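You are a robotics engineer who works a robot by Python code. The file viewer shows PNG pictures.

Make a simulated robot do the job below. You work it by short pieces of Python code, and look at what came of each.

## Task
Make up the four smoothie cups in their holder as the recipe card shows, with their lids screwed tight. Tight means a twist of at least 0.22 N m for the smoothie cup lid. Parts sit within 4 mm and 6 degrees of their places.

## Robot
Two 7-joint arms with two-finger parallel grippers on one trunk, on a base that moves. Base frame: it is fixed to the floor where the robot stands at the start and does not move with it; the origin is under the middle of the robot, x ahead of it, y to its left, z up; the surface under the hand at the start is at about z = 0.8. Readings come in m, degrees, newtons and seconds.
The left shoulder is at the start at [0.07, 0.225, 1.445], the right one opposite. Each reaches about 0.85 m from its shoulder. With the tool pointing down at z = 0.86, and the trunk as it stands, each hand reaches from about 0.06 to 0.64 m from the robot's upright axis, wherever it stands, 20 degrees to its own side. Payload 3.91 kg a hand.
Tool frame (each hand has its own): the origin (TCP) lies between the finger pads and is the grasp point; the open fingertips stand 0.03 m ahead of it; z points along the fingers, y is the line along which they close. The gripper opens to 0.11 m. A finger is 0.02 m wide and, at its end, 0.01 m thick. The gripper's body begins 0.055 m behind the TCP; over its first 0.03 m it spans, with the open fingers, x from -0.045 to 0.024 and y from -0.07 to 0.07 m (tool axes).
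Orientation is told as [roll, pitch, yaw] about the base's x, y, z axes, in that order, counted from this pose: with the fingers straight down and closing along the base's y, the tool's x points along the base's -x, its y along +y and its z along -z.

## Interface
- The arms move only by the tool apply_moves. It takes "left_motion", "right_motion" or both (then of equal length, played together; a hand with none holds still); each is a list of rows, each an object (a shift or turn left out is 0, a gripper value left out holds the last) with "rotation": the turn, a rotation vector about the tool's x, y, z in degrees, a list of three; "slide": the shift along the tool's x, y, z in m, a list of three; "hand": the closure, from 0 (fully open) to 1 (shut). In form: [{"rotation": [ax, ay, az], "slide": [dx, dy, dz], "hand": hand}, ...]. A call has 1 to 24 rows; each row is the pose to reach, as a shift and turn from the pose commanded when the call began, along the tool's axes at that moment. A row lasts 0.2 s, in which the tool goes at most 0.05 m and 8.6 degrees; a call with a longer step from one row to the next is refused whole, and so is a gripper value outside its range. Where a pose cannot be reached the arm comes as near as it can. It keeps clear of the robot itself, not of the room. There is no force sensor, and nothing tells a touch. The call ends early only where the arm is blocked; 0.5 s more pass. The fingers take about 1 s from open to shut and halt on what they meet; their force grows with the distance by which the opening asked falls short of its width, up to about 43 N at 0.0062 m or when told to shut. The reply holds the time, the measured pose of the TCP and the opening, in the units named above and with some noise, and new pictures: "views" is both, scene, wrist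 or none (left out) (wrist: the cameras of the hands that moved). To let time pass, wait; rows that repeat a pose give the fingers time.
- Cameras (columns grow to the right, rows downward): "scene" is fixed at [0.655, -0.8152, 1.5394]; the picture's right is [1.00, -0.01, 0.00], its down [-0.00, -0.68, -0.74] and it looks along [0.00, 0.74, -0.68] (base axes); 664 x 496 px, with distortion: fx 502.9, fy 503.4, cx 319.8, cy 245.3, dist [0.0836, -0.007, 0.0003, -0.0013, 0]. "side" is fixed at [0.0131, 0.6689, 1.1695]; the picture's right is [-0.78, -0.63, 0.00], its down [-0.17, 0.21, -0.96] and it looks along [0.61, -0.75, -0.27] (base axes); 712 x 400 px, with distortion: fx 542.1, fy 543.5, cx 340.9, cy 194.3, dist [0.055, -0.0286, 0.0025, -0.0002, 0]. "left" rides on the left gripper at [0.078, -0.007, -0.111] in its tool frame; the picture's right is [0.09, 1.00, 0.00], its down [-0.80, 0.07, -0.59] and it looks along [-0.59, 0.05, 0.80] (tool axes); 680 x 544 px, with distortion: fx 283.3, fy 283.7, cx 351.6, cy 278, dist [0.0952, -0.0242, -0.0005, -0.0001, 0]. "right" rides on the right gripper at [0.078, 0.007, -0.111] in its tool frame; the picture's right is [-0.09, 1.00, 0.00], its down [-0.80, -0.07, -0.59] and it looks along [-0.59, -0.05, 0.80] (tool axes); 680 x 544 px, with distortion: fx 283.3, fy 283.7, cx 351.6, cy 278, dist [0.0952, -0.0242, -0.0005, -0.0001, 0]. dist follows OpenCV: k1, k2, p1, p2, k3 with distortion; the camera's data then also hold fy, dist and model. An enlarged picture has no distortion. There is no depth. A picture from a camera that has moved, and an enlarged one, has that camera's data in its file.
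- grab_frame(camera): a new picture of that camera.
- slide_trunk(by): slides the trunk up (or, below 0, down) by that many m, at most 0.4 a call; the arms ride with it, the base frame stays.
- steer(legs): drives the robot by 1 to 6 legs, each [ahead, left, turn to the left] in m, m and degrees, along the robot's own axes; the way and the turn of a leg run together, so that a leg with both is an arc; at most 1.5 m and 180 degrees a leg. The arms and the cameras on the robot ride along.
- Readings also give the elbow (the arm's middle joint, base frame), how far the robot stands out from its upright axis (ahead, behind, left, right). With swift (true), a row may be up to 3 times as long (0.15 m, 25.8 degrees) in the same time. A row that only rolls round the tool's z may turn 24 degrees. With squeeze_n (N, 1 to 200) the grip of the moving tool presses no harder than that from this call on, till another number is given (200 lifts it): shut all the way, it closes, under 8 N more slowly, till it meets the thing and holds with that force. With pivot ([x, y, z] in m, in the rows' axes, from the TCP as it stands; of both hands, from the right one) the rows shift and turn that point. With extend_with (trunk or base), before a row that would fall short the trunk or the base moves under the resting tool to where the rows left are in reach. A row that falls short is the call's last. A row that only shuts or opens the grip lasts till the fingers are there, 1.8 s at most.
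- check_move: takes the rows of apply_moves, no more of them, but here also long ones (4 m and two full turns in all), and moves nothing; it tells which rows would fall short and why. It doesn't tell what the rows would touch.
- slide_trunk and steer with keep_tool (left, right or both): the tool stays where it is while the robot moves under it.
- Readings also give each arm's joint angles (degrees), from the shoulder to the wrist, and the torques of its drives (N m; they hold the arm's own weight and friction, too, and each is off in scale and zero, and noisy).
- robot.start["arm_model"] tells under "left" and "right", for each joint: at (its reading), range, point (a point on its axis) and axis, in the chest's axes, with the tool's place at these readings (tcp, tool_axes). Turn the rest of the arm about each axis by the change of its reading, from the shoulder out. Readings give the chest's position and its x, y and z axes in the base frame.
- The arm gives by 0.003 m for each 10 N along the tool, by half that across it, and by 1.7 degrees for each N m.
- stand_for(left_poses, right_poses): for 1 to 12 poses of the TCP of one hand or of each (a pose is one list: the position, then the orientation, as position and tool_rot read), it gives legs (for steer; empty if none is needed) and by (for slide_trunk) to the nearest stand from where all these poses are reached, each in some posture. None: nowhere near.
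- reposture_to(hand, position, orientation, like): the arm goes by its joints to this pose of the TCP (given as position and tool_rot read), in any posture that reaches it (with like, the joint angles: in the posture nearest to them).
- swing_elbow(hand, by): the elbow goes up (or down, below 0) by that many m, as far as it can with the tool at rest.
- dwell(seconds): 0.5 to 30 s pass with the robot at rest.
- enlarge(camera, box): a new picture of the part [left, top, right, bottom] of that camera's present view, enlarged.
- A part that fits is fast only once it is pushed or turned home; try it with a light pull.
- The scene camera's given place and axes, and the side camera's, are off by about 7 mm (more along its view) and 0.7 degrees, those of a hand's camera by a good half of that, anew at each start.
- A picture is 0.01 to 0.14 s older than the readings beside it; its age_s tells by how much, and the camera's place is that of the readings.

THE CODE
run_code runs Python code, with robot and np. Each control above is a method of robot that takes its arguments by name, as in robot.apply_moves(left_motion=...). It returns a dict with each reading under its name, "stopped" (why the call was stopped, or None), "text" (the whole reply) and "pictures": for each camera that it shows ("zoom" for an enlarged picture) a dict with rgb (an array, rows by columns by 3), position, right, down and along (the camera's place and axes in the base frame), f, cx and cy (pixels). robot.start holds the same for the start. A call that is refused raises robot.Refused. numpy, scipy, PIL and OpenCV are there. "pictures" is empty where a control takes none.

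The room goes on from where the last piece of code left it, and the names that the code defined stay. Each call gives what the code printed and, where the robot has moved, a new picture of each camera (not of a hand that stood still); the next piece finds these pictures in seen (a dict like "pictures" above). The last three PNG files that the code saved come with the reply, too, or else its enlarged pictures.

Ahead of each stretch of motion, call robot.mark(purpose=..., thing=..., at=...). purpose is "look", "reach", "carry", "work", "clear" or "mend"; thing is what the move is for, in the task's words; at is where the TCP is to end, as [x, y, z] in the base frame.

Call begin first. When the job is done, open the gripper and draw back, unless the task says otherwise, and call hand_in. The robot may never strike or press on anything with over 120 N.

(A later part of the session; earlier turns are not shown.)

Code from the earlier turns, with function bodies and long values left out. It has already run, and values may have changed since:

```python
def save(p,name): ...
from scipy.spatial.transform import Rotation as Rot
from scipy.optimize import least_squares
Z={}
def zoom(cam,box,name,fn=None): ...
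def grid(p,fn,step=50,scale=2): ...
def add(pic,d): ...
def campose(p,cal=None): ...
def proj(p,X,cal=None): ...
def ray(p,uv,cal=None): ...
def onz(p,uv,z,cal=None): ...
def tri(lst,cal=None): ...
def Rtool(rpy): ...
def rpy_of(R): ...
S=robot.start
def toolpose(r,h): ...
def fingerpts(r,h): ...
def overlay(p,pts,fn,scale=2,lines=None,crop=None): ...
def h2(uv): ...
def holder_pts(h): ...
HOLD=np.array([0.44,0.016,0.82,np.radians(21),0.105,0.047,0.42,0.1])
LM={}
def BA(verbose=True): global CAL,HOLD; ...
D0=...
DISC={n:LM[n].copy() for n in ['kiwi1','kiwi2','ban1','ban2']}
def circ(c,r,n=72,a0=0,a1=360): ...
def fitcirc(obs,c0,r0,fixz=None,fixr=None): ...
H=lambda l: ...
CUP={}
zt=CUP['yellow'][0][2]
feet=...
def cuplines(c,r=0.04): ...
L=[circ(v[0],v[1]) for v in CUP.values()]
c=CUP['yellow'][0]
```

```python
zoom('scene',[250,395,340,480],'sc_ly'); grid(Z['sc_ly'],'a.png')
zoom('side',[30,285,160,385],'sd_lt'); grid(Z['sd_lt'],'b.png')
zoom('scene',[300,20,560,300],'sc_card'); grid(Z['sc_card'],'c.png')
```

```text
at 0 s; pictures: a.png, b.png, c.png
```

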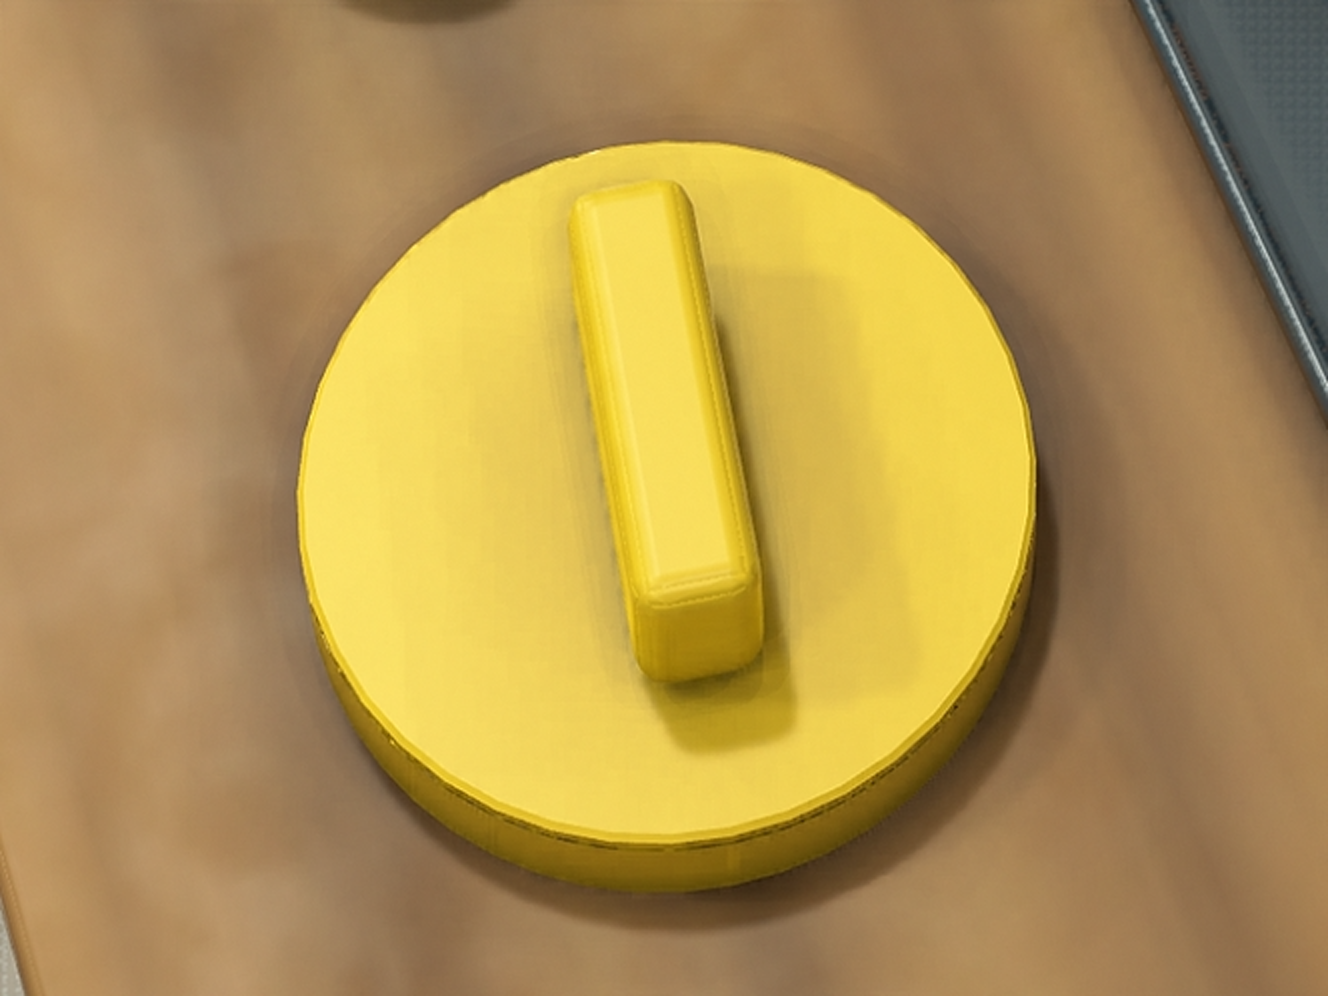

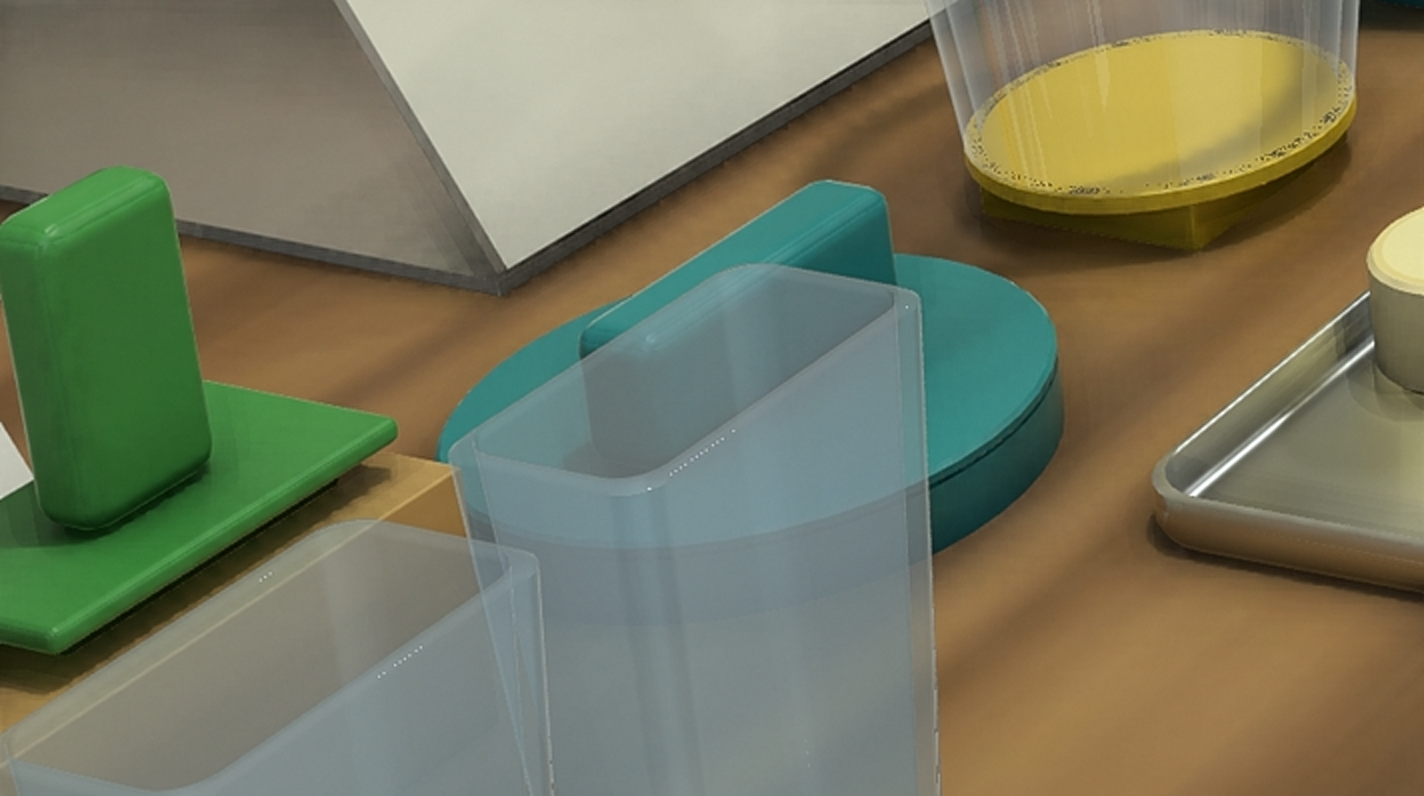

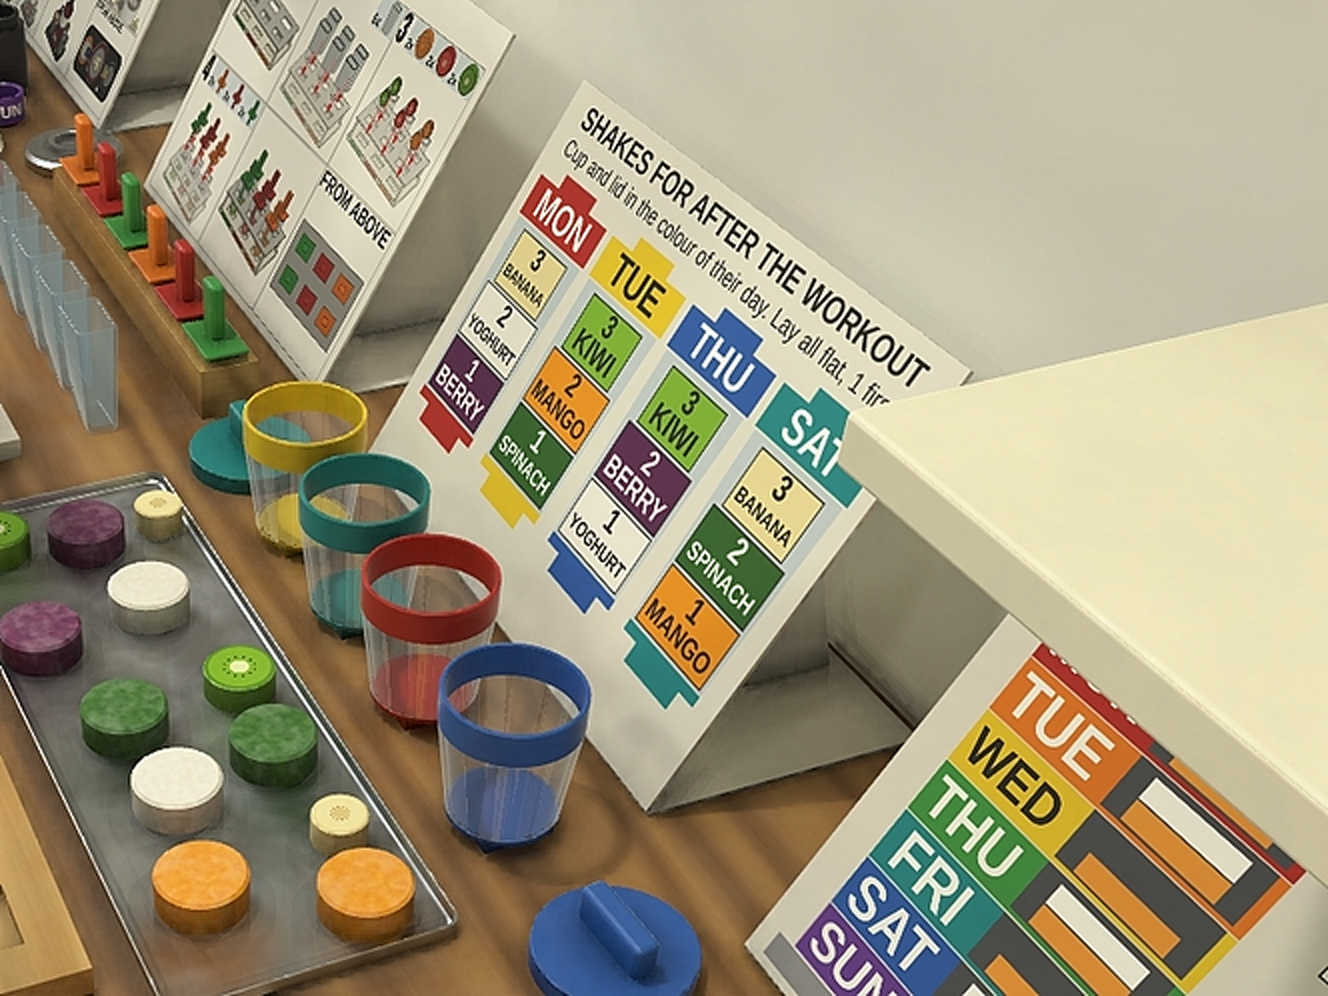

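```python
LID={}
LID['red']=fitcirc([('sc_lr',H([(284,385),(838,340),(590,141),(530,591),(355,230),(760,188)])),('sd_lr',H([(456,607),(914,633),(700,690),(580,541)]))],[0.52,-0.25,0.815],0.047)
LID['yellow']=fitcirc([('sc_ly',H([(297,495),(1037,480),(690,140),(665,842)])),('sd_lr',H([(520,345),(913,360),(790,402),(620,293)]))],[0.6,-0.4,0.815],0.047)
zl=LID['red'][0][2]
LID['blue']=fitcirc([('sc_lb',H([(297,455),(1030,530),(680,222),(700,752),(400,280),(930,325)])),('sd_c2',H([(1198,280),(1050,323),(1130,235),(882,290)]))],[0.83,-0.14,0.815],0.047)
LID['teal']=fitcirc([('sc_c1',H([(123,300),(220,211),(280,399),(497,285),(160,240)])),('sd_lt',H([(1057,345),(920,253),(980,447),(441,445),(520,345)])),('l_f',H([(973,695),(1070,774),(1000,745)]))],[0.64,0.38,0.815],0.047)
for k,v in LID.items(): print(k,v)
# handle
def hl(c,a,L=0.058,W=0.015,z0=0.815,z1=0.839):
    u=np.array([np.cos(a),np.sin(a),0]);v=np.array([-np.sin(a),np.cos(a),0]); out=[]
    P=[np.array([c[0],c[1],0])+u*su*L/2+v*sv*W/2 for su,sv in[(1,1),(1,-1),(-1,-1),(-1,1),(1,1)]]
    out.append([p+[0,0,z0] for p in P]);out.append([p+[0,0,z1] for p in P])
    for p in P[:4]: out.append([p+[0,0,z0],p+[0,0,z1]])
    return out
a=tri([('sc_ly',h2((630,195))),('sd_lr',h2((684,271)))]); b=tri([('sc_ly',h2((697,585))),('sd_lr',h2((755,226)))]); print(a,b,np.linalg.norm(a-b))
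zh=(a[2]+b[2])/2
HA={}
for k,pic,p1,p2 in [('yellow','sc_ly',(630,195),(697,585)),('red','sc_lr',(491,163),(608,385)),('blue','sc_lb',(575,218),(805,487)),('teal','sd_lt',(845,190),(615,335))]:
    a=onz(Z[pic],h2(p1),zh);b=onz(Z[pic],h2(p2),zh); d=a-b; HA[k]=np.degrees(np.arctan2(d[1],d[0]))%180; print(k,(a+b)/2,np.linalg.norm(d),HA[k])
L=[]
for k in LID: L+=hl(LID[k][0],np.radians(HA[k]))+[circ(LID[k][0],LID[k][1]),circ([*LID[k][0][:2],0.8],LID[k][1])]
overlay(Z['sd_lr'],None,'a.png',lines=L);overlay(Z['sd_lt'],None,'b.png',lines=L);overlay(Z['sc_lb'],None,'c.png',lines=L)
sc=dict(S['pictures']['scene'],cam='scene'); sd=dict(S['pictures']['side'],cam='side')
print('card bottom right',onz(Z['sc_c2'],h2((1102,848)),0.8),'bottom left',onz(Z['sd_lt'],h2((499,295)),0.8))
print('card top right',tri([('sc_card',h2((972,371))),(sd,(153,97))]))
print('card top left ray', [onz(Z['sc_card'],h2((584,81)),z) for z in (1.05,1.08,1.1)])
print('shelf corner',tri([('sc_card',h2((850,411))),(sd,(259,21))]),[onz(Z['sc_card'],h2((850,411)),z) for z in (1.2,1.25,1.3)])
print('pestle',tri([(sc,(438,313)),(sd,(322,156))]))
print('FRI',tri([('sc_lr',h2((845,675))),('sd_lr',h2((645,400)))]))
print('mould',onz(Z['sc_card'],h2((105,430)),0.8), tri([('sc_card',h2((100,315))),('sd_lt',h2((780,280)))]))
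print('green handle',tri([('sc_card',h2((212,280))),('sd_lt',h2((85,200)))]),'block corner',onz(Z['sc_c1'],h2((163,214)),0.8))
```

```text
red (array([ 0.5272, -0.2632,  0.8125]), np.float64(0.0461668505020314), np.float64(0.8671132734789685))
yellow (array([ 0.6197, -0.4394,  0.8122]), np.float64(0.046043984520352965), np.float64(0.8265824941650126))
blue (array([ 0.8437, -0.1412,  0.8132]), np.float64(0.04603472723550988), np.float64(0.9110782236275573))
teal (array([0.6465, 0.3676, 0.8133]), np.float64(0.04556158976948042), np.float64(1.2618652002671884))
[ 0.6151 -0.4151  0.8365] [ 0.6245 -0.4652  0.8355] 0.051043412015574434
yellow [ 0.6199 -0.44    0.836 ] 0.05155467512489863 100.61017196997871
red [ 0.5275 -0.2638  0.836 ] 0.0514070843403277 117.45543213897166
blue [ 0.8441 -0.141   0.836 ] 0.05142279304360698 114.94320170752351
teal [0.6472 0.3682 0.836 ] 0.05034530784489066 110.15268207824231
card bottom right [ 0.8823 -0.0255  0.8   ] bottom left [0.7354 0.3683 0.8   ]
card top right [1.021  0.0277 1.0638]
card top left ray [array([0.8804, 0.4558, 1.05  ]), array([0.8662, 0.3774, 1.08  ]), array([0.8568, 0.3251, 1.1   ])]
shelf corner [ 0.8932 -0.173   1.1897] [array([ 0.8626, -0.2423,  1.2   ]), array([ 0.8311, -0.3272,  1.25  ]), array([ 0.7996, -0.4121,  1.3   ])]
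pestle [ 0.845  -0.2919  0.9129]
FRI [ 0.58   -0.3374  0.8299]
mould [0.5346 0.4139 0.8   ] [0.5351 0.4165 0.8925]
green handle [0.618  0.4672 0.8964] block corner [0.6094 0.4289 0.8   ]
at 0 s; pictures: a.png, b.png, c.png
```

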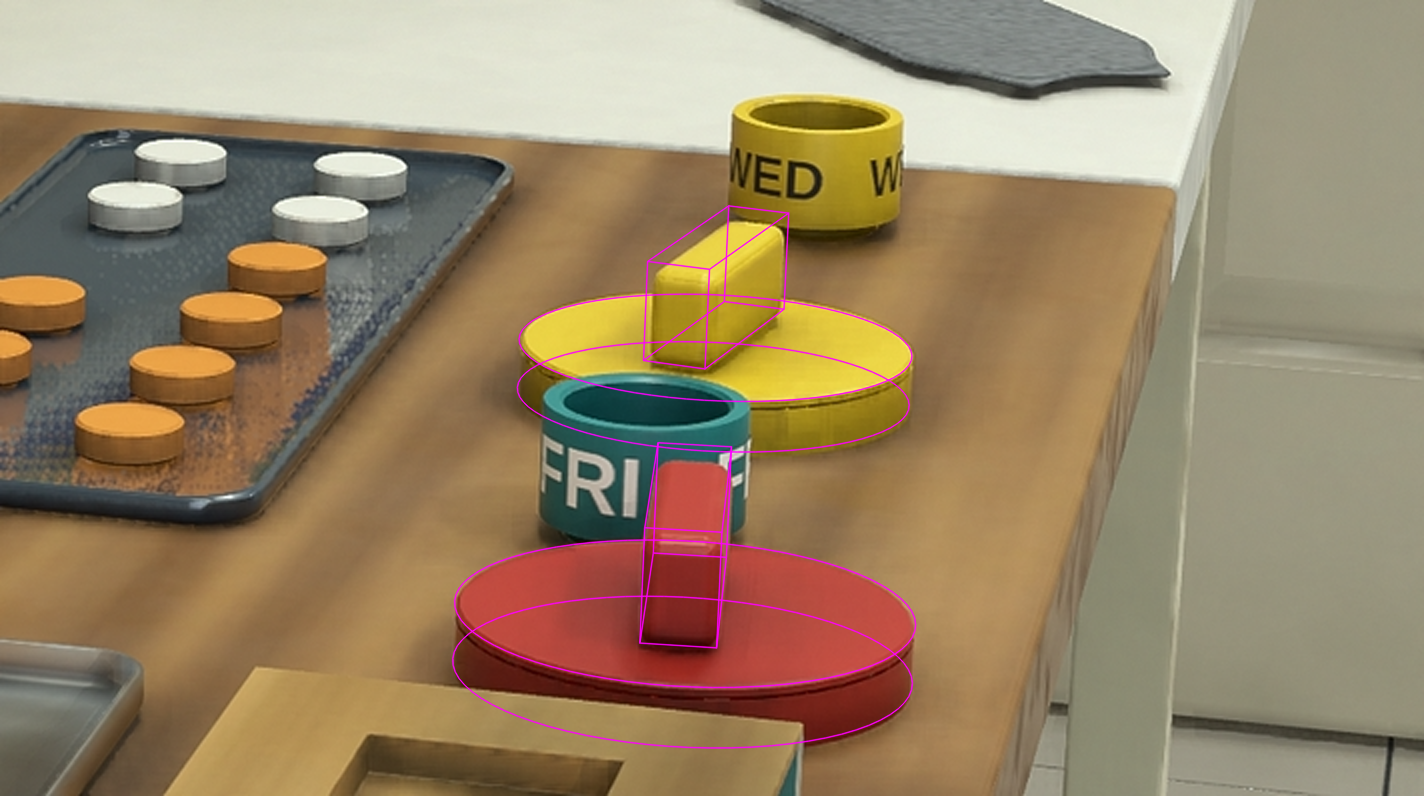

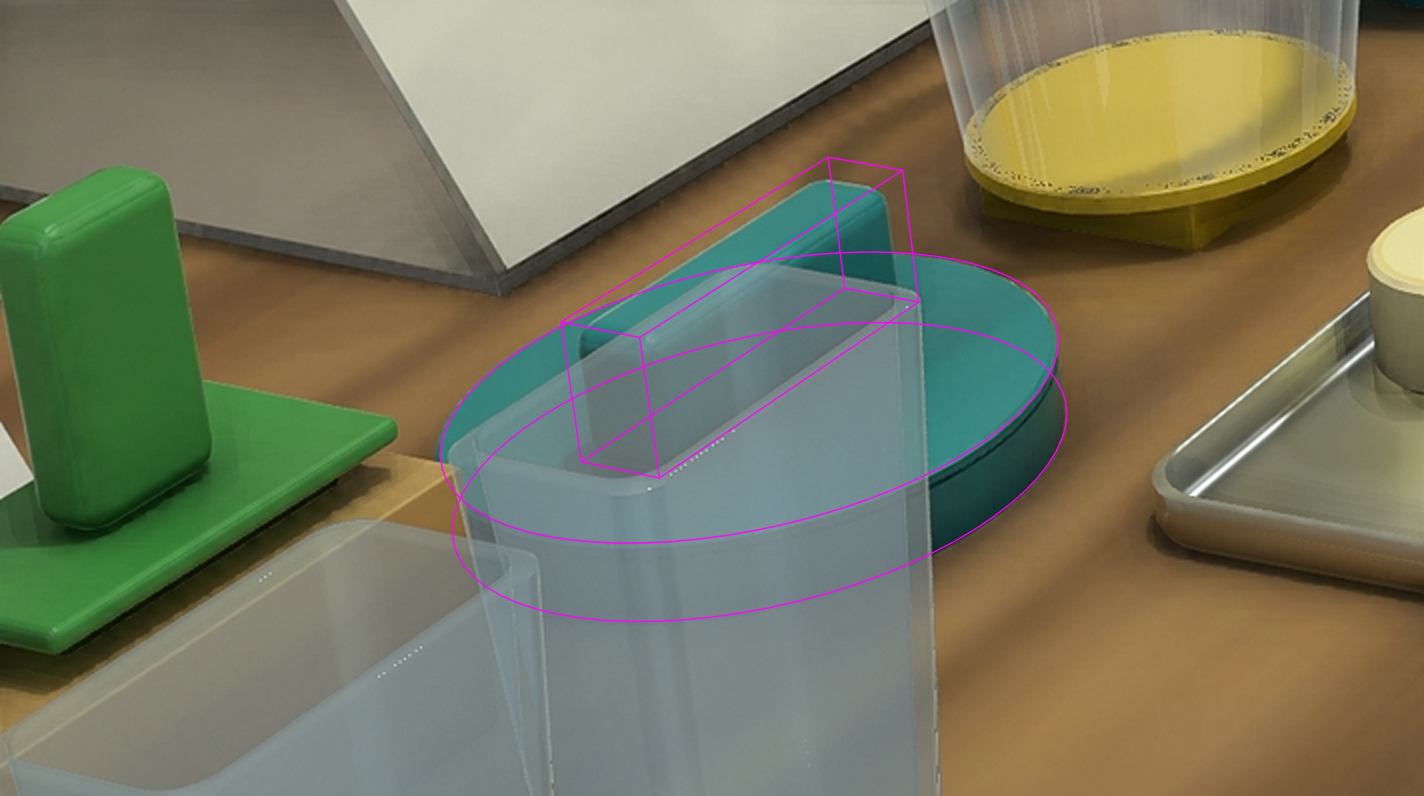

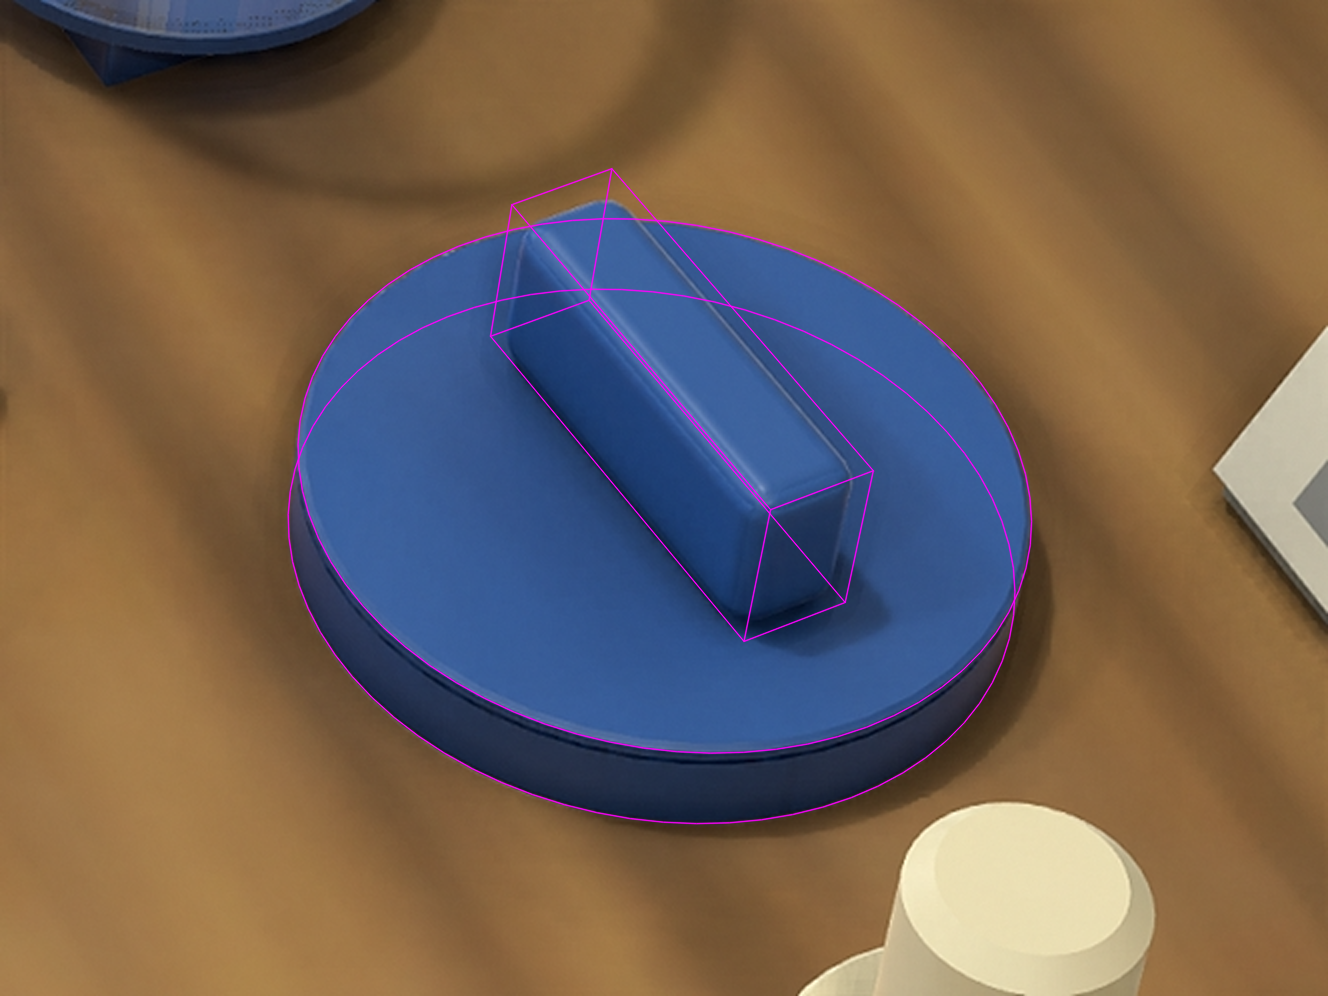

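```python
TH=HOLD[3]; U=np.array([np.cos(TH),np.sin(TH),0]); V=np.array([-np.sin(TH),np.cos(TH),0]); UP=np.array([0,0,1.])
uv=lambda X:np.array([np.dot(X,U),np.dot(X,V),X[2]])
print('edge',uv(onz(sc,(200,350),0.8)),uv(onz(sc,(244,494),0.8)),uv(onz(Z['l_hold'],(180,178),0.8)),uv(onz(Z['l_hold'],(640,3),0.8)))
zoom('side',[400,200,712,400],'sd_legs'); grid(Z['sd_legs'],'a.png')
zoom('scene',[0,120,330,496],'sc_rob'); grid(Z['sc_rob'],'b.png')
zoom('right',[100,0,680,240],'r_legs'); grid(Z['r_legs'],'c.png')
AM=S['arm_model']
def FK(h,q):
    m=AM[h]; R=np.eye(3); t=np.zeros(3); pts=[];axes=[]
    for i in range(7):
        a=np.array(m['axis'][i]); a=a/np.linalg.norm(a); p=np.array(m['point'][i])
        pts.append(R@p+t); axes.append(R@a)
        Ri=Rot.from_rotvec(a*np.radians(q[i]-m['at'][i])).as_matrix()
        t=R@(p-Ri@p)+t; R=R@Ri
    return R@np.array(m['tcp'])+t,R@np.array(m['tool_axes']).T,np.array(pts),np.array(axes)
for h in('left','right'):
    p,R,pts,ax=FK(h,S[h+'_joint angles']); C=np.array(S['chest axes']).T
    print(h,C@p+S['chest position'],S[h+'_position'],rpy_of(C@R))
    p,R,pts,ax=FK(h,np.zeros(7)); print(p,R,pts,ax,sep='\n')
for k in CUP: print(k,uv(CUP[k][0]),uv(LID[k][0]))
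for k in DISC: print(k,uv(DISC[k]))
for i in range(4): print(uv(LM['P%dC'%i]))
```

```text
edge [ 0.3202 -0.4187  0.8   ] [ 0.3299 -0.6786  0.8   ] [ 0.3323 -0.2079  0.8   ] [0.3324 0.0913 0.8   ]
left [0.391  0.1698 1.117 ] [0.4066, 0.1838, 1.1098] [ 0.5095 -1.0822  0.089 ]
[ 0.0614  0.2176 -0.8476]
[[-0.9999 -0.0003  0.0146]
 [-0.      1.      0.012 ]
 [-0.0146  0.0119 -0.9998]]
[[ 0.0489  0.1376  0.0013]
 [ 0.0489  0.2076  0.0021]
 [ 0.0503  0.2087 -0.0878]
 [ 0.0734  0.2112 -0.2975]
 [ 0.0575  0.2146 -0.5827]
 [ 0.0586  0.2154 -0.6577]
 [ 0.0594  0.2161 -0.7126]]
[[ 0.0002 -0.9999 -0.0121]
 [ 0.9999  0.0001  0.0146]
 [-0.0147 -0.0121  0.9998]
 [ 0.0003 -0.9999 -0.012 ]
 [ 0.9999  0.0001  0.0146]
 [ 0.0003 -0.9999 -0.0121]
 [-0.0146 -0.012   0.9998]]
right [ 0.4165 -0.1183  1.0273] [0.4311, -0.1058, 1.0226] [ 0.2145 -0.8589 -0.1454]
[ 0.0613 -0.2321 -0.8531]
[[-0.9999 -0.      0.0146]
 [ 0.0002  1.      0.0122]
 [-0.0146  0.0123 -0.9998]]
[[ 0.049  -0.1724 -0.0024]
 [ 0.049  -0.2424 -0.0033]
 [ 0.0503 -0.2413 -0.0933]
 [ 0.0734 -0.2388 -0.3029]
 [ 0.0575 -0.2354 -0.5882]
 [ 0.0586 -0.2345 -0.6631]
 [ 0.0594 -0.2338 -0.718 ]]
[[ 0.0002 -0.9999 -0.0121]
 [-0.9999 -0.     -0.0147]
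 [ 0.0146  0.0121 -0.9998]
 [ 0.0001 -0.9999 -0.0121]
 [-0.9999  0.0001 -0.0146]
 [ 0.0001 -0.9999 -0.0122]
 [ 0.0146  0.0122 -0.9998]]
yellow [0.7354 0.007  0.8985] [ 0.4213 -0.6322  0.8122]
teal [ 0.7353 -0.0931  0.8984] [0.7352 0.1118 0.8133]
red [ 0.7355 -0.1923  0.8985] [ 0.3981 -0.4345  0.8125]
blue [ 0.7319 -0.3086  0.8985] [ 0.7373 -0.4339  0.8132]
kiwi1 [0.5272 0.0607 0.8229]
kiwi2 [ 0.6294 -0.1445  0.8235]
ban1 [0.642  0.0501 0.8231]
ban2 [ 0.6354 -0.2923  0.8229]
berA [0.586  0.0432 0.8269]
berB [ 0.5237 -0.0598  0.8263]
yogA [ 0.6031 -0.0435  0.8259]
yogB [ 0.5574 -0.2315  0.8266]
spiA [ 0.5496 -0.1573  0.8264]
spiB [ 0.6256 -0.2139  0.8265]
manA [ 0.5438 -0.3115  0.8265]
manB [ 0.6262 -0.3506  0.8267]
[0.416  0.0134 0.8205]
[ 0.416  -0.0907  0.8205]
[ 0.416  -0.1947  0.8205]
[ 0.416  -0.2988  0.8205]
at 0 s; pictures: a.png, b.png, c.png
```

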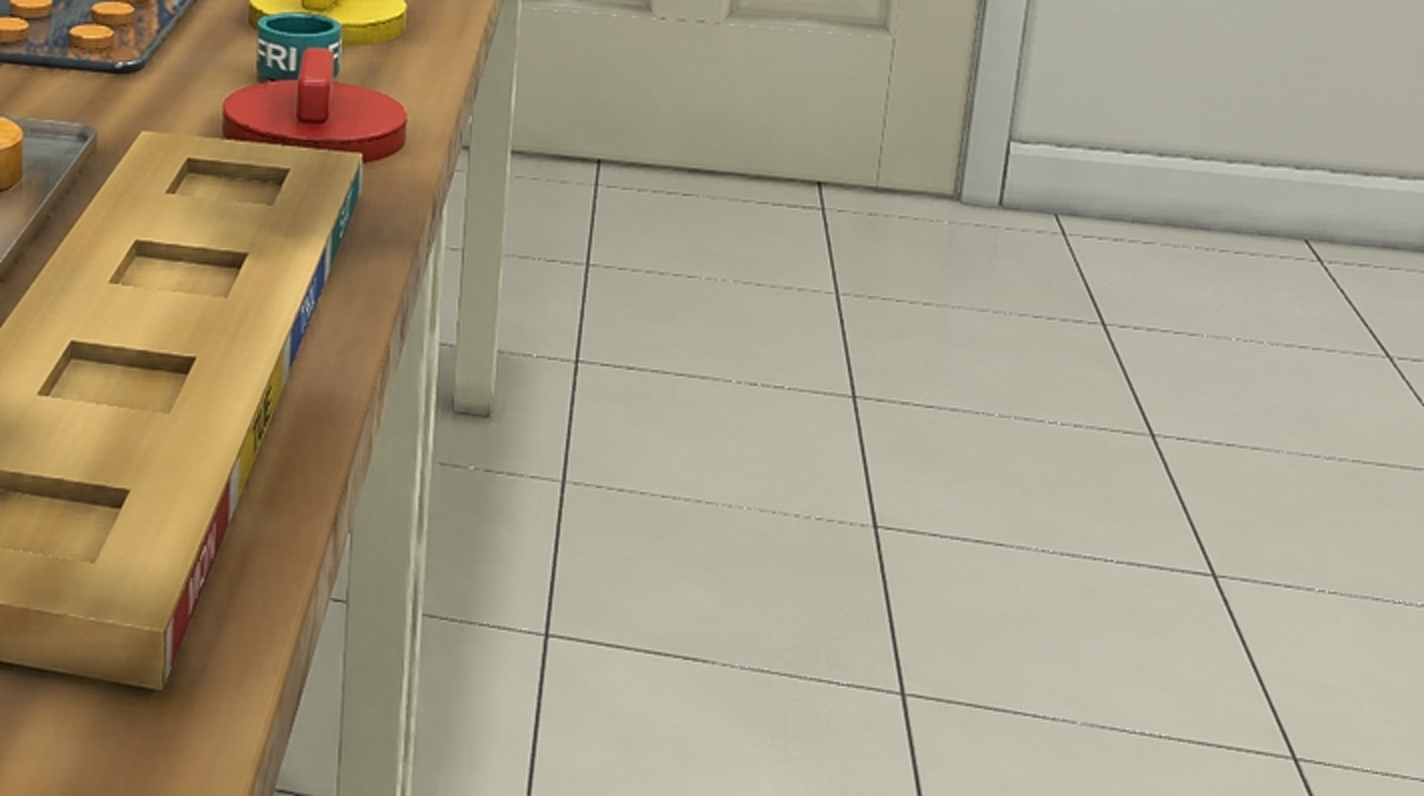

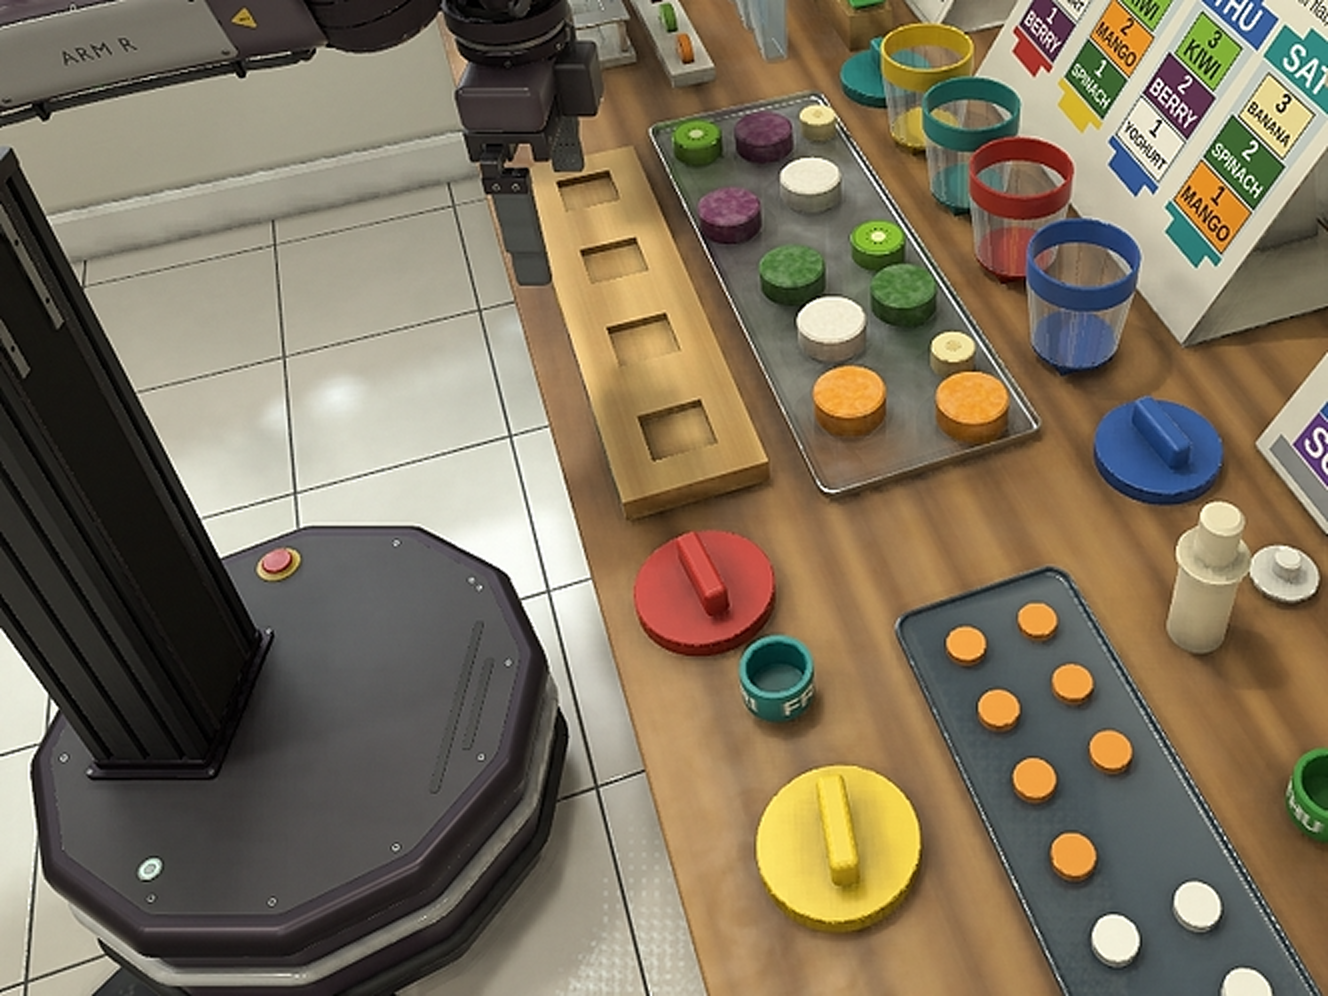

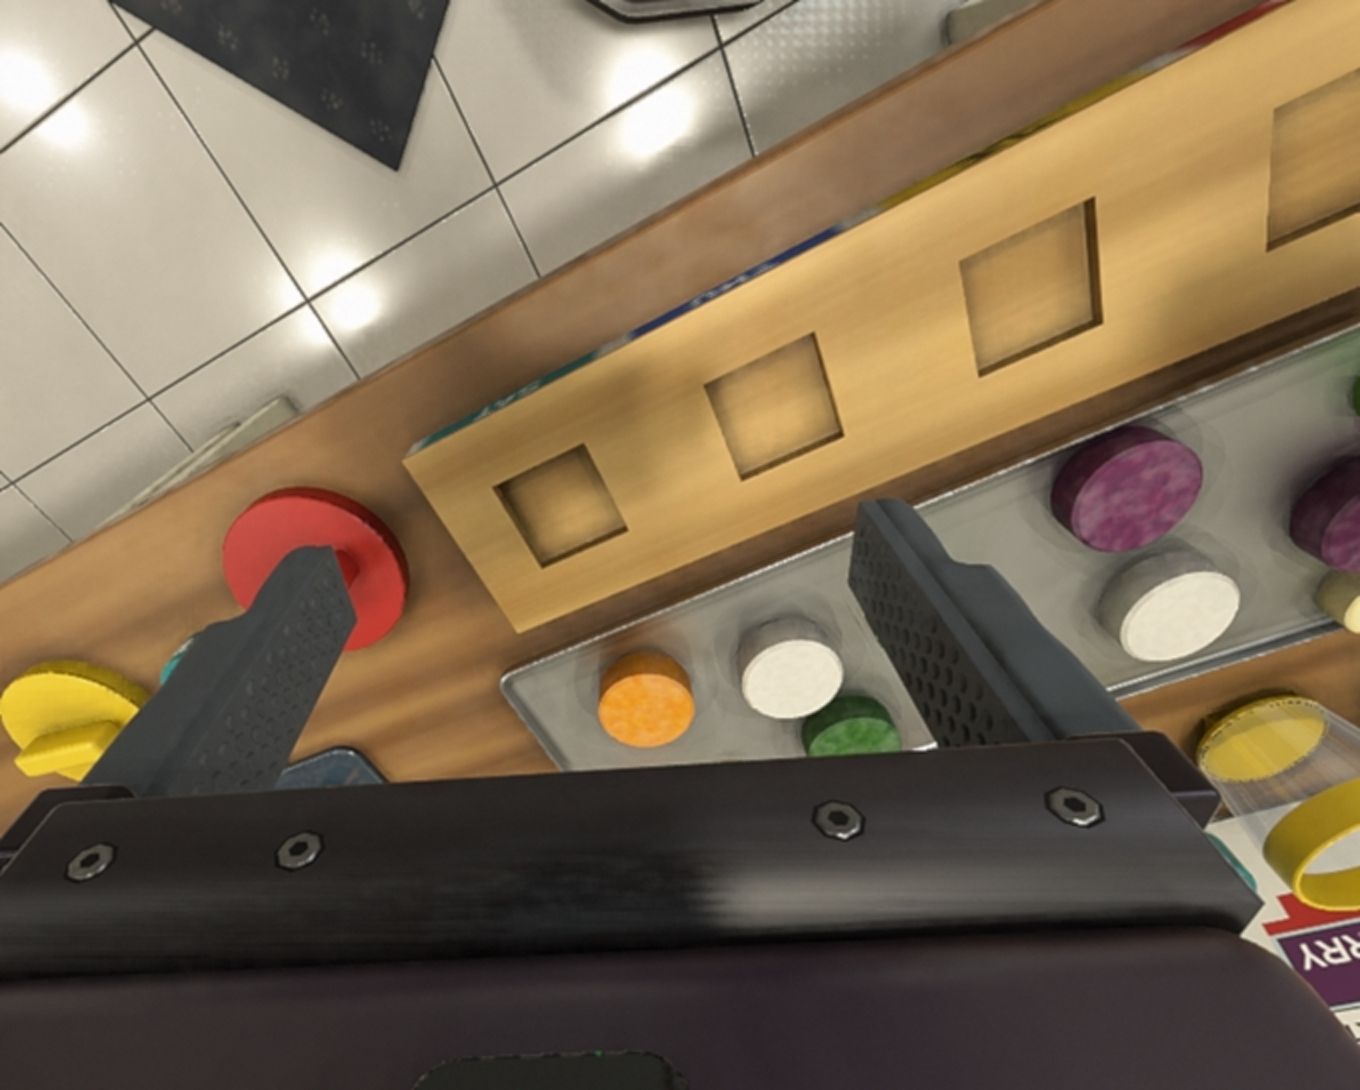

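```python
print('legs',uv(onz(Z['r_legs'],h2((283,396)),0)),uv(onz(Z['r_legs'],h2((950,15)),0)),'mat',uv(onz(Z['r_legs'],h2((398,170)),0)),uv(onz(Z['r_legs'],h2((445,2)),0)),uv(onz(Z['r_legs'],h2((115,2)),0)))
print('base pts',[onz(Z['sc_rob'],h2(p),z) for p in [(215,778),(270,632)] for z in (0.2,0.3)])
def Rz(d): return Rot.from_euler('z',d,degrees=True).as_matrix()
C0=np.array(S['chest axes']).T; CH0=np.array(S['chest position'])
OFF={h:np.array(S[h+'_position'])-(C0@FK(h,S[h+'_joint angles'])[0]+CH0) for h in('left','right')}
def IK(h,p,R,q0,C,ch,qn=None,wn=0.02):
    lo,hi=np.array(AM[h]['range']).T; pl=C.T@(p-ch); Rl=C.T@R
    mid=(lo+hi)/2; half=(hi-lo)/2
    def f(q):
        a,B,_,_=FK(h,q); x=(q-mid)/half
        return np.concatenate([(a-pl)*1000,Rot.from_matrix(B@Rl.T).as_rotvec()*200,0.5*x**4 if qn is None else wn*(q-qn)])
    s=least_squares(f,np.clip(q0,lo+1e-3,hi-1e-3),bounds=(lo,hi),max_nfev=60)
    return s.x,np.linalg.norm(s.fun[:6]),np.minimum(s.x-lo,hi-s.x)
THd=np.degrees(TH)
P=lambda u,v,z:U*u+V*v+UP*z
RY=lambda yaw:Rtool([0,0,THd+yaw])
qs={'left':np.array([45,40,-50,90,-30,-50,60.]),'right':np.array([45,40,50,90,30,-50,-60.])}
keys={'left':[('tealLid',0.735,0.112,0.846),('yelCup',0.735,0.007,0.904),('yelCupUp',0.735,0.007,1.0),('redCup',0.735,-0.192,0.904),('MON',0.416,0.013,0.92),('MONup',0.416,0.013,1.0),('SAT',0.416,-0.299,0.94),('SATup',0.416,-0.299,1.0)],
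'right':[('blueLid',0.737,-0.434,0.846),('tealCup',0.735,-0.093,0.904),('yelLid',0.421,-0.632,0.846),('SATup',0.416,-0.299,1.0),('MON',0.416,0.013,0.94),('MONup',0.416,0.013,1.0)]}
for u0,v0,dz in [(0.10,-0.15,-0.10),(0.14,-0.15,-0.06),(0.14,-0.15,-0.12),(0.17,-0.15,0)]:
    C=Rz(THd)@C0; ch=P(u0,v0,dz)+Rz(THd)@CH0; print('stand',u0,v0,dz)
    for h in keys:
        for n,u,v,z in keys[h]:
            q,e,m=IK(h,P(u,v,z),RY(0),qs[h],C,ch); print('  ',h,n,np.round(q).astype(int),round(e,1),'margin',round(m[:6].min()))
```

```text
legs [ 0.3727 -0.8153  0.    ] [0.3768 0.1943 0.    ] mat [ 0.2125 -0.4813  0.    ] [ 0.1027 -0.3349  0.    ] [-0.0703 -0.6851  0.    ]
base pts [array([-0.0801, -0.05  ,  0.2   ]), array([-0.0251, -0.1069,  0.3   ]), array([-0.0839,  0.1374,  0.2   ]), array([-0.0286,  0.0665,  0.3   ])]
stand 0.1 -0.15 -0.1
   left tealLid [ 50   9  -8  22 -33 -68  29] 0.0 margin 20
   left yelCup [ 51   2 -11  32 -51 -77  55] 0.0 margin 25
   left yelCupUp [ 54  -3   9  39 -72 -99  69] 0.0 margin 12
   left redCup [ 62 -23 -12   7   0 -69  25] 9.2 margin 0
   left MON [  74   47 -108  120  -69  -24  160] 0.0 margin 15
   left MONup [  96   47 -116  131  -71  -11  172] 0.0 margin 13
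   left SAT [  11  -11  -61   90   16 -105   45] 0.0 margin 10
   left SATup [  14  -12  -61   95   17 -114   46] 0.0 margin 1
   right blueLid [ 46   6   2  28 -11 -74   5] 0.0 margin 26
   right tealCup [ 61 -23 -14   8  -4 -69  30] 14.0 margin 0
   right yelLid [ -2   0  36  93  42 -92 -78] 0.0 margin 23
   right SATup [ -18    6  -16  134    0 -115   17] 0.7 margin 0
   right MON [  11  -13  -61   87   16 -104   46] 0.0 margin 10
   right MONup [  15  -14  -62   93   18 -113   46] 0.0 margin 2
stand 0.14 -0.15 -0.06
   left tealLid [ 46  13 -20  25 -47 -58  48] 0.0 margin 23
   left yelCup [ 41   4 -13  42 -55 -76  61] 0.0 margin 27
   left yelCupUp [  34   -6    4   66  -38 -102   37] 0.0 margin 13
   left redCup [ 51 -20 -19  18 -10 -72  37] 0.0 margin 3
   left MON [ 51  50 -92 119 -72 -37 153] 0.0 margin 12
   left MONup [  83   48 -114  133  -71  -22  172] 0.0 margin 11
   left SAT [  6  -8 -64  90  11 -99  53] 0.0 margin 15
   left SATup [   9   -9  -65   97   13 -109   53] 0.0 margin 6
   right blueLid [ 35   6   3  39 -10 -74   3] 0.0 margin 29
   right tealCup [ 56 -23 -18  10  -6 -68  34] 2.0 margin 0
   right yelLid [ -1  -6  46  91  43 -84 -88] 0.0 margin 17
   right SATup [ -22   23  -30  135   28 -106    9] 0.0 margin 9
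   right MON [  7 -10 -64  87  11 -99  54] 0.0 margin 13
   right MONup [  10  -11  -66   94   14 -108   53] 0.0 margin 7
stand 0.14 -0.15 -0.12
   left tealLid [ 48  17 -24  35 -69 -59  70] 0.0 margin 15
   left yelCup [ 38  -2   2  54 -59 -93  58] 0.0 margin 21
   left yelCupUp [  34   -5   -5   76   -4 -110   10] 0.0 margin 5
   left redCup [ 53 -16 -21  27 -44 -79  68] 0.0 margin 7
   left MON [  77   49 -111  130  -71  -26  168] 0.0 margin 13
   left MONup [ 78  55 -94 139 -84 -14 172] 9.7 margin 0
   left SAT [   9   -9  -65   97   13 -109   53] 0.0 margin 6
   left SATup [   7  -12  -60  103    0 -115   61] 8.8 margin 0
   right blueLid [ 34   9   5  49 -38 -83  29] 0.0 margin 32
   right tealCup [ 53 -18 -21  26 -36 -79  62] 0.0 margin 5
   right yelLid [ -8  -1  38 101  43 -96 -81] 0.0 margin 19
   right SATup [ -25    9  -18  143    0 -115   20] 4.1 margin 0
   right MON [  10  -11  -66   94   14 -108   53] 0.0 margin 7
   right MONup [   8  -15  -61  100    0 -115   62] 6.6 margin 0
stand 0.17 -0.15 0
   left tealLid [ 40  11 -17  23 -35 -55  36] 0.0 margin 21
   left yelCup [ 40   8 -27  38 -54 -62  67] 0.0 margin 30
   left yelCupUp [ 35   1   0  54 -75 -89  75] 0.0 margin 9
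   left redCup [ 51 -23 -18   7   0 -61  28] 1.4 margin 0
   left MON [ 23  50 -73 112 -64 -50 134] 0.0 margin 20
   left MONup [  60   51 -103  127  -71  -37  162] 0.0 margin 13
   left SAT [  4  -6 -61  83 -22 -90  83] 0.0 margin 17
   left SATup [   4   -6  -67   93   10 -100   58] 0.0 margin 15
   right blueLid [ 35   8  -1  29 -16 -63  11] 0.0 margin 27
   right tealCup [ 50 -23 -20   9  -3 -61  33] 6.4 margin 0
   right yelLid [  3 -11  59  83  30 -73 -88] 0.0 margin 12
   right SATup [-26  25 -36 129  44 -94  -1] 0.0 margin 15
   right MON [  3 -13 -72  76  48 -88  24] 0.0 margin 10
   right MONup [  6  -8 -70  90  17 -99  54] 0.0 margin 15
at 0 s; pictures: none, as the robot has not moved
```

```python
seeds=[np.array(s,float) for s in ([45,10,-20,40,-40,-60,0],[40,45,-70,110,-60,-50,40],[0,0,-60,90,0,-90,0])]
keys={'left':[('tealLid',0.735,0.112,0.846,90),('yelCup',0.735,0.007,0.904,-90),('tealCup',0.735,-0.093,0.904,-90),('tealCupUp',0.735,-0.093,0.99,-90),('MON',0.416,0.013,0.94,-90),('MONup',0.416,0.013,1.0,-90),('TUEup',0.416,-0.091,1.0,-90),('SAT',0.416,-0.299,0.92,-90),('SATup',0.416,-0.299,1.03,-90)],
'right':[('blueLid',0.737,-0.434,0.846,90),('redCup',0.735,-0.192,0.904,90),('yelLid',0.421,-0.632,0.846,90),('redLid',0.398,-0.435,0.846,90),('SATup',0.416,-0.299,1.0,90),('MON',0.416,0.013,0.92,90),('MONup',0.416,0.013,1.03,90)]}
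for u0,v0,dz in [(0.18,-0.15,0),(0.21,-0.15,0)]:
    C=Rz(THd)@C0; ch=P(u0,v0,dz)+Rz(THd)@CH0; print('stand',u0,v0,dz)
    for h in keys:
        for n,u,v,z,yaw in keys[h]:
            sol=[IK(h,P(u,v,z),RY(yaw),s,C,ch) for s in seeds]; q,e,m=max(sol,key=lambda s:s[2][:6].min()-10*s[1])
            print('  ',h,n,np.round(q).astype(int),round(e,1),'margin',round(m[:6].min()))
RAD={k:(0.023 if k.startswith('kiwi') else 0.017 if k.startswith('ban') else 0.027) for k in DISC}
def clear(k,yaw,left,gap=0.006):
    c=uv(DISC[k])[:2]; a=np.radians(yaw); ex=np.array([np.cos(a),np.sin(a)]); ey=np.array([-np.sin(a),np.cos(a)]); best=1
    for o in left:
        if o==k: continue
        d=uv(DISC[o])[:2]-c; x=abs(d@ex); y=abs(d@ey); y0=RAD[k]+gap
        best=min(best,np.hypot(max(x-0.01,0),max(y0-y,y-y0-0.01,0))-RAD[o])
    return best
print('yaw   ',list(range(-90,91,15)))
for k in DISC: print(k,[int(round(clear(k,y,DISC)*1000)) for y in range(-90,91,15)])
# pocket depth
for pic,top,uvv in [('sc_f','P0NL',h2((801,400))),('sc_f','P0FL',h2((1056,346))),('sc_f','P1NL',h2((918,742))),('sc_f','P1FL',h2((1187,678)))]:
    zs=np.linspace(0.79,0.82,301); Pp=np.array([[LM[top][0],LM[top][1],z] for z in zs]); e=np.linalg.norm(proj(Z[pic],Pp)-uvv,axis=1); print(top,zs[e.argmin()],e.min())
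print('inner band bottom',fitcirc([('sc_c1',H([(481,187),(320,232),(640,232),(560,196)])),('sd_c1',H([(560,288),(445,320),(680,289)]))],CUP['yellow'][0]-[0,0,0.022],0.039))
```

```text
stand 0.18 -0.15 0
   left tealLid [ 29   6  -2  38 -16 -66 103] 0.0 margin 29
   left yelCup [ 34   7 -20  45 -50 -68 -29] 0.0 margin 30
   left tealCup [ 41  -2 -31  35 -47 -64 -20] 0.0 margin 21
   left tealCupUp [ 33  -6 -11  56 -55 -88 -22] 0.0 margin 17
   left MON [-33  13  -8 119 -49 -81 -28] 0.0 margin 25
   left MONup [  65   50 -110  129  -67  -37   74] 0.0 margin 15
   left TUEup [-17  23 -49 124  18 -96 -55] 0.0 margin 19
   left SAT [  3  -5 -64  81 -12 -87 -14] 0.0 margin 18
   left SATup [   5   -6  -69   97   10 -105  -30] 0.0 margin 10
   right blueLid [ 32   9  -3  34 -22 -64 -72] 0.0 margin 32
   right redCup [ 42  -4 -33  32 -46 -63 -19] 0.0 margin 19
   right yelLid [ 11  75 -69  84 -31  -9  -1] 0.0 margin 53
   right redLid [-13  57 -42 102 -38 -42   0] 0.0 margin 42
   right SATup [  65   46 -110  128  -69  -37   78] 0.0 margin 15
   right MON [  4  -8 -65  78 -12 -86 -12] 0.0 margin 15
   right MONup [   6   -8  -70   95   10 -104  -30] 0.0 margin 11
stand 0.21 -0.15 0
   left tealLid [ 21   7   0  50 -19 -70 106] 0.0 margin 30
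   left yelCup [ 25   7 -15  56 -51 -74 -29] 0.0 margin 30
   left tealCup [ 34   1 -31  46 -52 -68 -14] 0.0 margin 24
   left tealCupUp [ 19  -7 -19  74   0 -95 -70] 0.0 margin 16
   left MON [ 37  53 -93 121 -60 -49  55] 0.0 margin 23
   left MONup [  59   51 -108  132  -69  -42   76] 0.0 margin 12
   left TUEup [-16  29 -56 127  23 -95 -52] 0.0 margin 17
   left SAT [  2  -3 -69  83  -9 -87 -12] 0.0 margin 20
   left SATup [   3   -4  -72  100    8 -105  -25] 0.0 margin 10
   right blueLid [ 31  18 -21  38 -48 -54 -38] 0.0 margin 36
   right redCup [ 36  -1 -33  44 -52 -67 -12] 0.0 margin 22
   right yelLid [  7  78 -71  87 -26  -9   0] 0.0 margin 57
   right redLid [-18  60 -43 105 -32 -42  -1] 0.0 margin 39
   right SATup [  63   46 -112  131  -69  -41   81] 0.0 margin 13
   right MON [  3  -6 -69  80  -9 -87 -11] 0.0 margin 17
   right MONup [   4   -6  -73   97    8 -104  -25] 0.0 margin 11
yaw    [-90, -75, -60, -45, -30, -15, 0, 15, 30, 45, 60, 75, 90]
kiwi1 [-6, -1, 8, 17, 25, 31, 23, 15, 6, -3, -6, -5, -6]
kiwi2 [14, 14, 14, 12, 4, 2, 3, 3, 7, 15, 20, 15, 14]
ban1 [-4, -4, -5, 0, 8, 15, 22, 21, 15, 8, 0, -5, -4]
ban2 [23, 17, 9, 2, -2, -1, -2, -2, 3, 11, 18, 24, 23]
berA [-6, -4, -2, 8, 18, 19, 17, 18, 9, -1, -6, -5, -6]
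berB [10, 11, 10, 15, 25, 33, 30, 31, 30, 31, 20, 12, 10]
yogA [10, 11, 10, 15, 25, 19, 17, 18, 18, 23, 20, 12, 10]
yogB [-1, 0, -1, 4, 11, 5, 4, 4, 5, 13, 13, 4, -1]
spiA [14, 14, 15, 21, 11, 5, 4, 4, 5, 13, 22, 15, 14]
spiB [-1, 0, -1, 4, 6, 2, 3, 3, 9, 19, 13, 4, -1]
manA [22, 29, 26, 17, 11, 11, 10, 12, 19, 21, 21, 20, 22]
manB [22, 28, 19, 8, -1, -1, -2, 1, 10, 21, 21, 20, 22]
P0NL 0.8131999999999999 2.9450250490754915
P0FL 0.8129 0.11693597144360175
P1NL 0.813 2.3690499112412646
P1FL 0.8131999999999999 0.6289631558292511
inner band bottom (array([0.6847, 0.2696, 0.8758]), np.float64(0.04263407451730945), np.float64(0.7667681686483674))
at 0 s; pictures: none, as the robot has not moved
```

```python
for i in range(3):
    r=robot.grab_frame(camera='left'); print(list(r.keys()),r['pictures']['left']['position'],r['pictures']['left']['along'])
tgt=P(0.19,-0.15,0)-np.array([0.0026,0.0015,0]); turn=THd+0.1; half=np.radians(turn/2)
leg=Rz(-turn/2+0.1)@tgt/(np.sin(half)/half); print(leg)
robot.mark(purpose='reach',thing='yellow smoothie cup',at=[float(x) for x in CUP['yellow'][0]])
r=robot.steer(legs=[[float(leg[0]),float(leg[1]),float(turn)]]); print(r['text']); LAST=r
print(uv(np.array([*r['robot x, y, heading'][:2],0])))
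```

```text
['stopped', 'text', 'taken', 'pictures'] [0.3282 0.1771 1.2215] [ 0.5952  0.0504 -0.802 ]
['stopped', 'text', 'taken', 'pictures'] [0.3282 0.1771 1.2215] [ 0.5952  0.0504 -0.802 ]
['stopped', 'text', 'taken', 'pictures'] [0.3282 0.1771 1.2215] [ 0.5952  0.0504 -0.802 ]
[ 0.2126 -0.1144  0.    ]
time_s: 2.5
left_position: [0.545, 0.2423, 1.1087]
left_tool_rot: [-0.1, -0.1, 20.6]
left_grip_width: 0.1101
left_joint angles: [86.5, 47.4, -99.1, 117.8, -80.9, -8.6, 160.0]
left_joint torques: [13.4, 1.2, 7.86, 1.24, -0.01, -0.16, 0.05]
left_elbow: [0.3456, 0.4319, 1.43]
right_position: [0.6695, -0.0218, 1.024]
right_tool_rot: [-0.6, 0.1, 20.7]
right_grip_width: 0.1099
right_joint angles: [-3.2, -4.7, -9.7, 106.9, -21.2, -104.7, 30.1]
right_joint torques: [7.75, -3.02, -0.85, 8.45, -0.09, -0.2, -0.02]
right_elbow: [0.3651, -0.2294, 1.1437]
trunk travel left (down, up): [-0.94, 0.0]
robot x, y, heading: [0.2251, -0.0761, 20.7]
stands out: [0.483, 0.264, 0.517, 0.267]
chest position: [0.2426, -0.0499, 1.4458]
chest axes: [[0.9356, 0.3526, -0.0156], [-0.3528, 0.9356, -0.0117], [0.0104, 0.0164, 0.9998]]
[ 0.1829 -0.1516  0.    ]
at 3 s; pictures: scene, right, left, side
```

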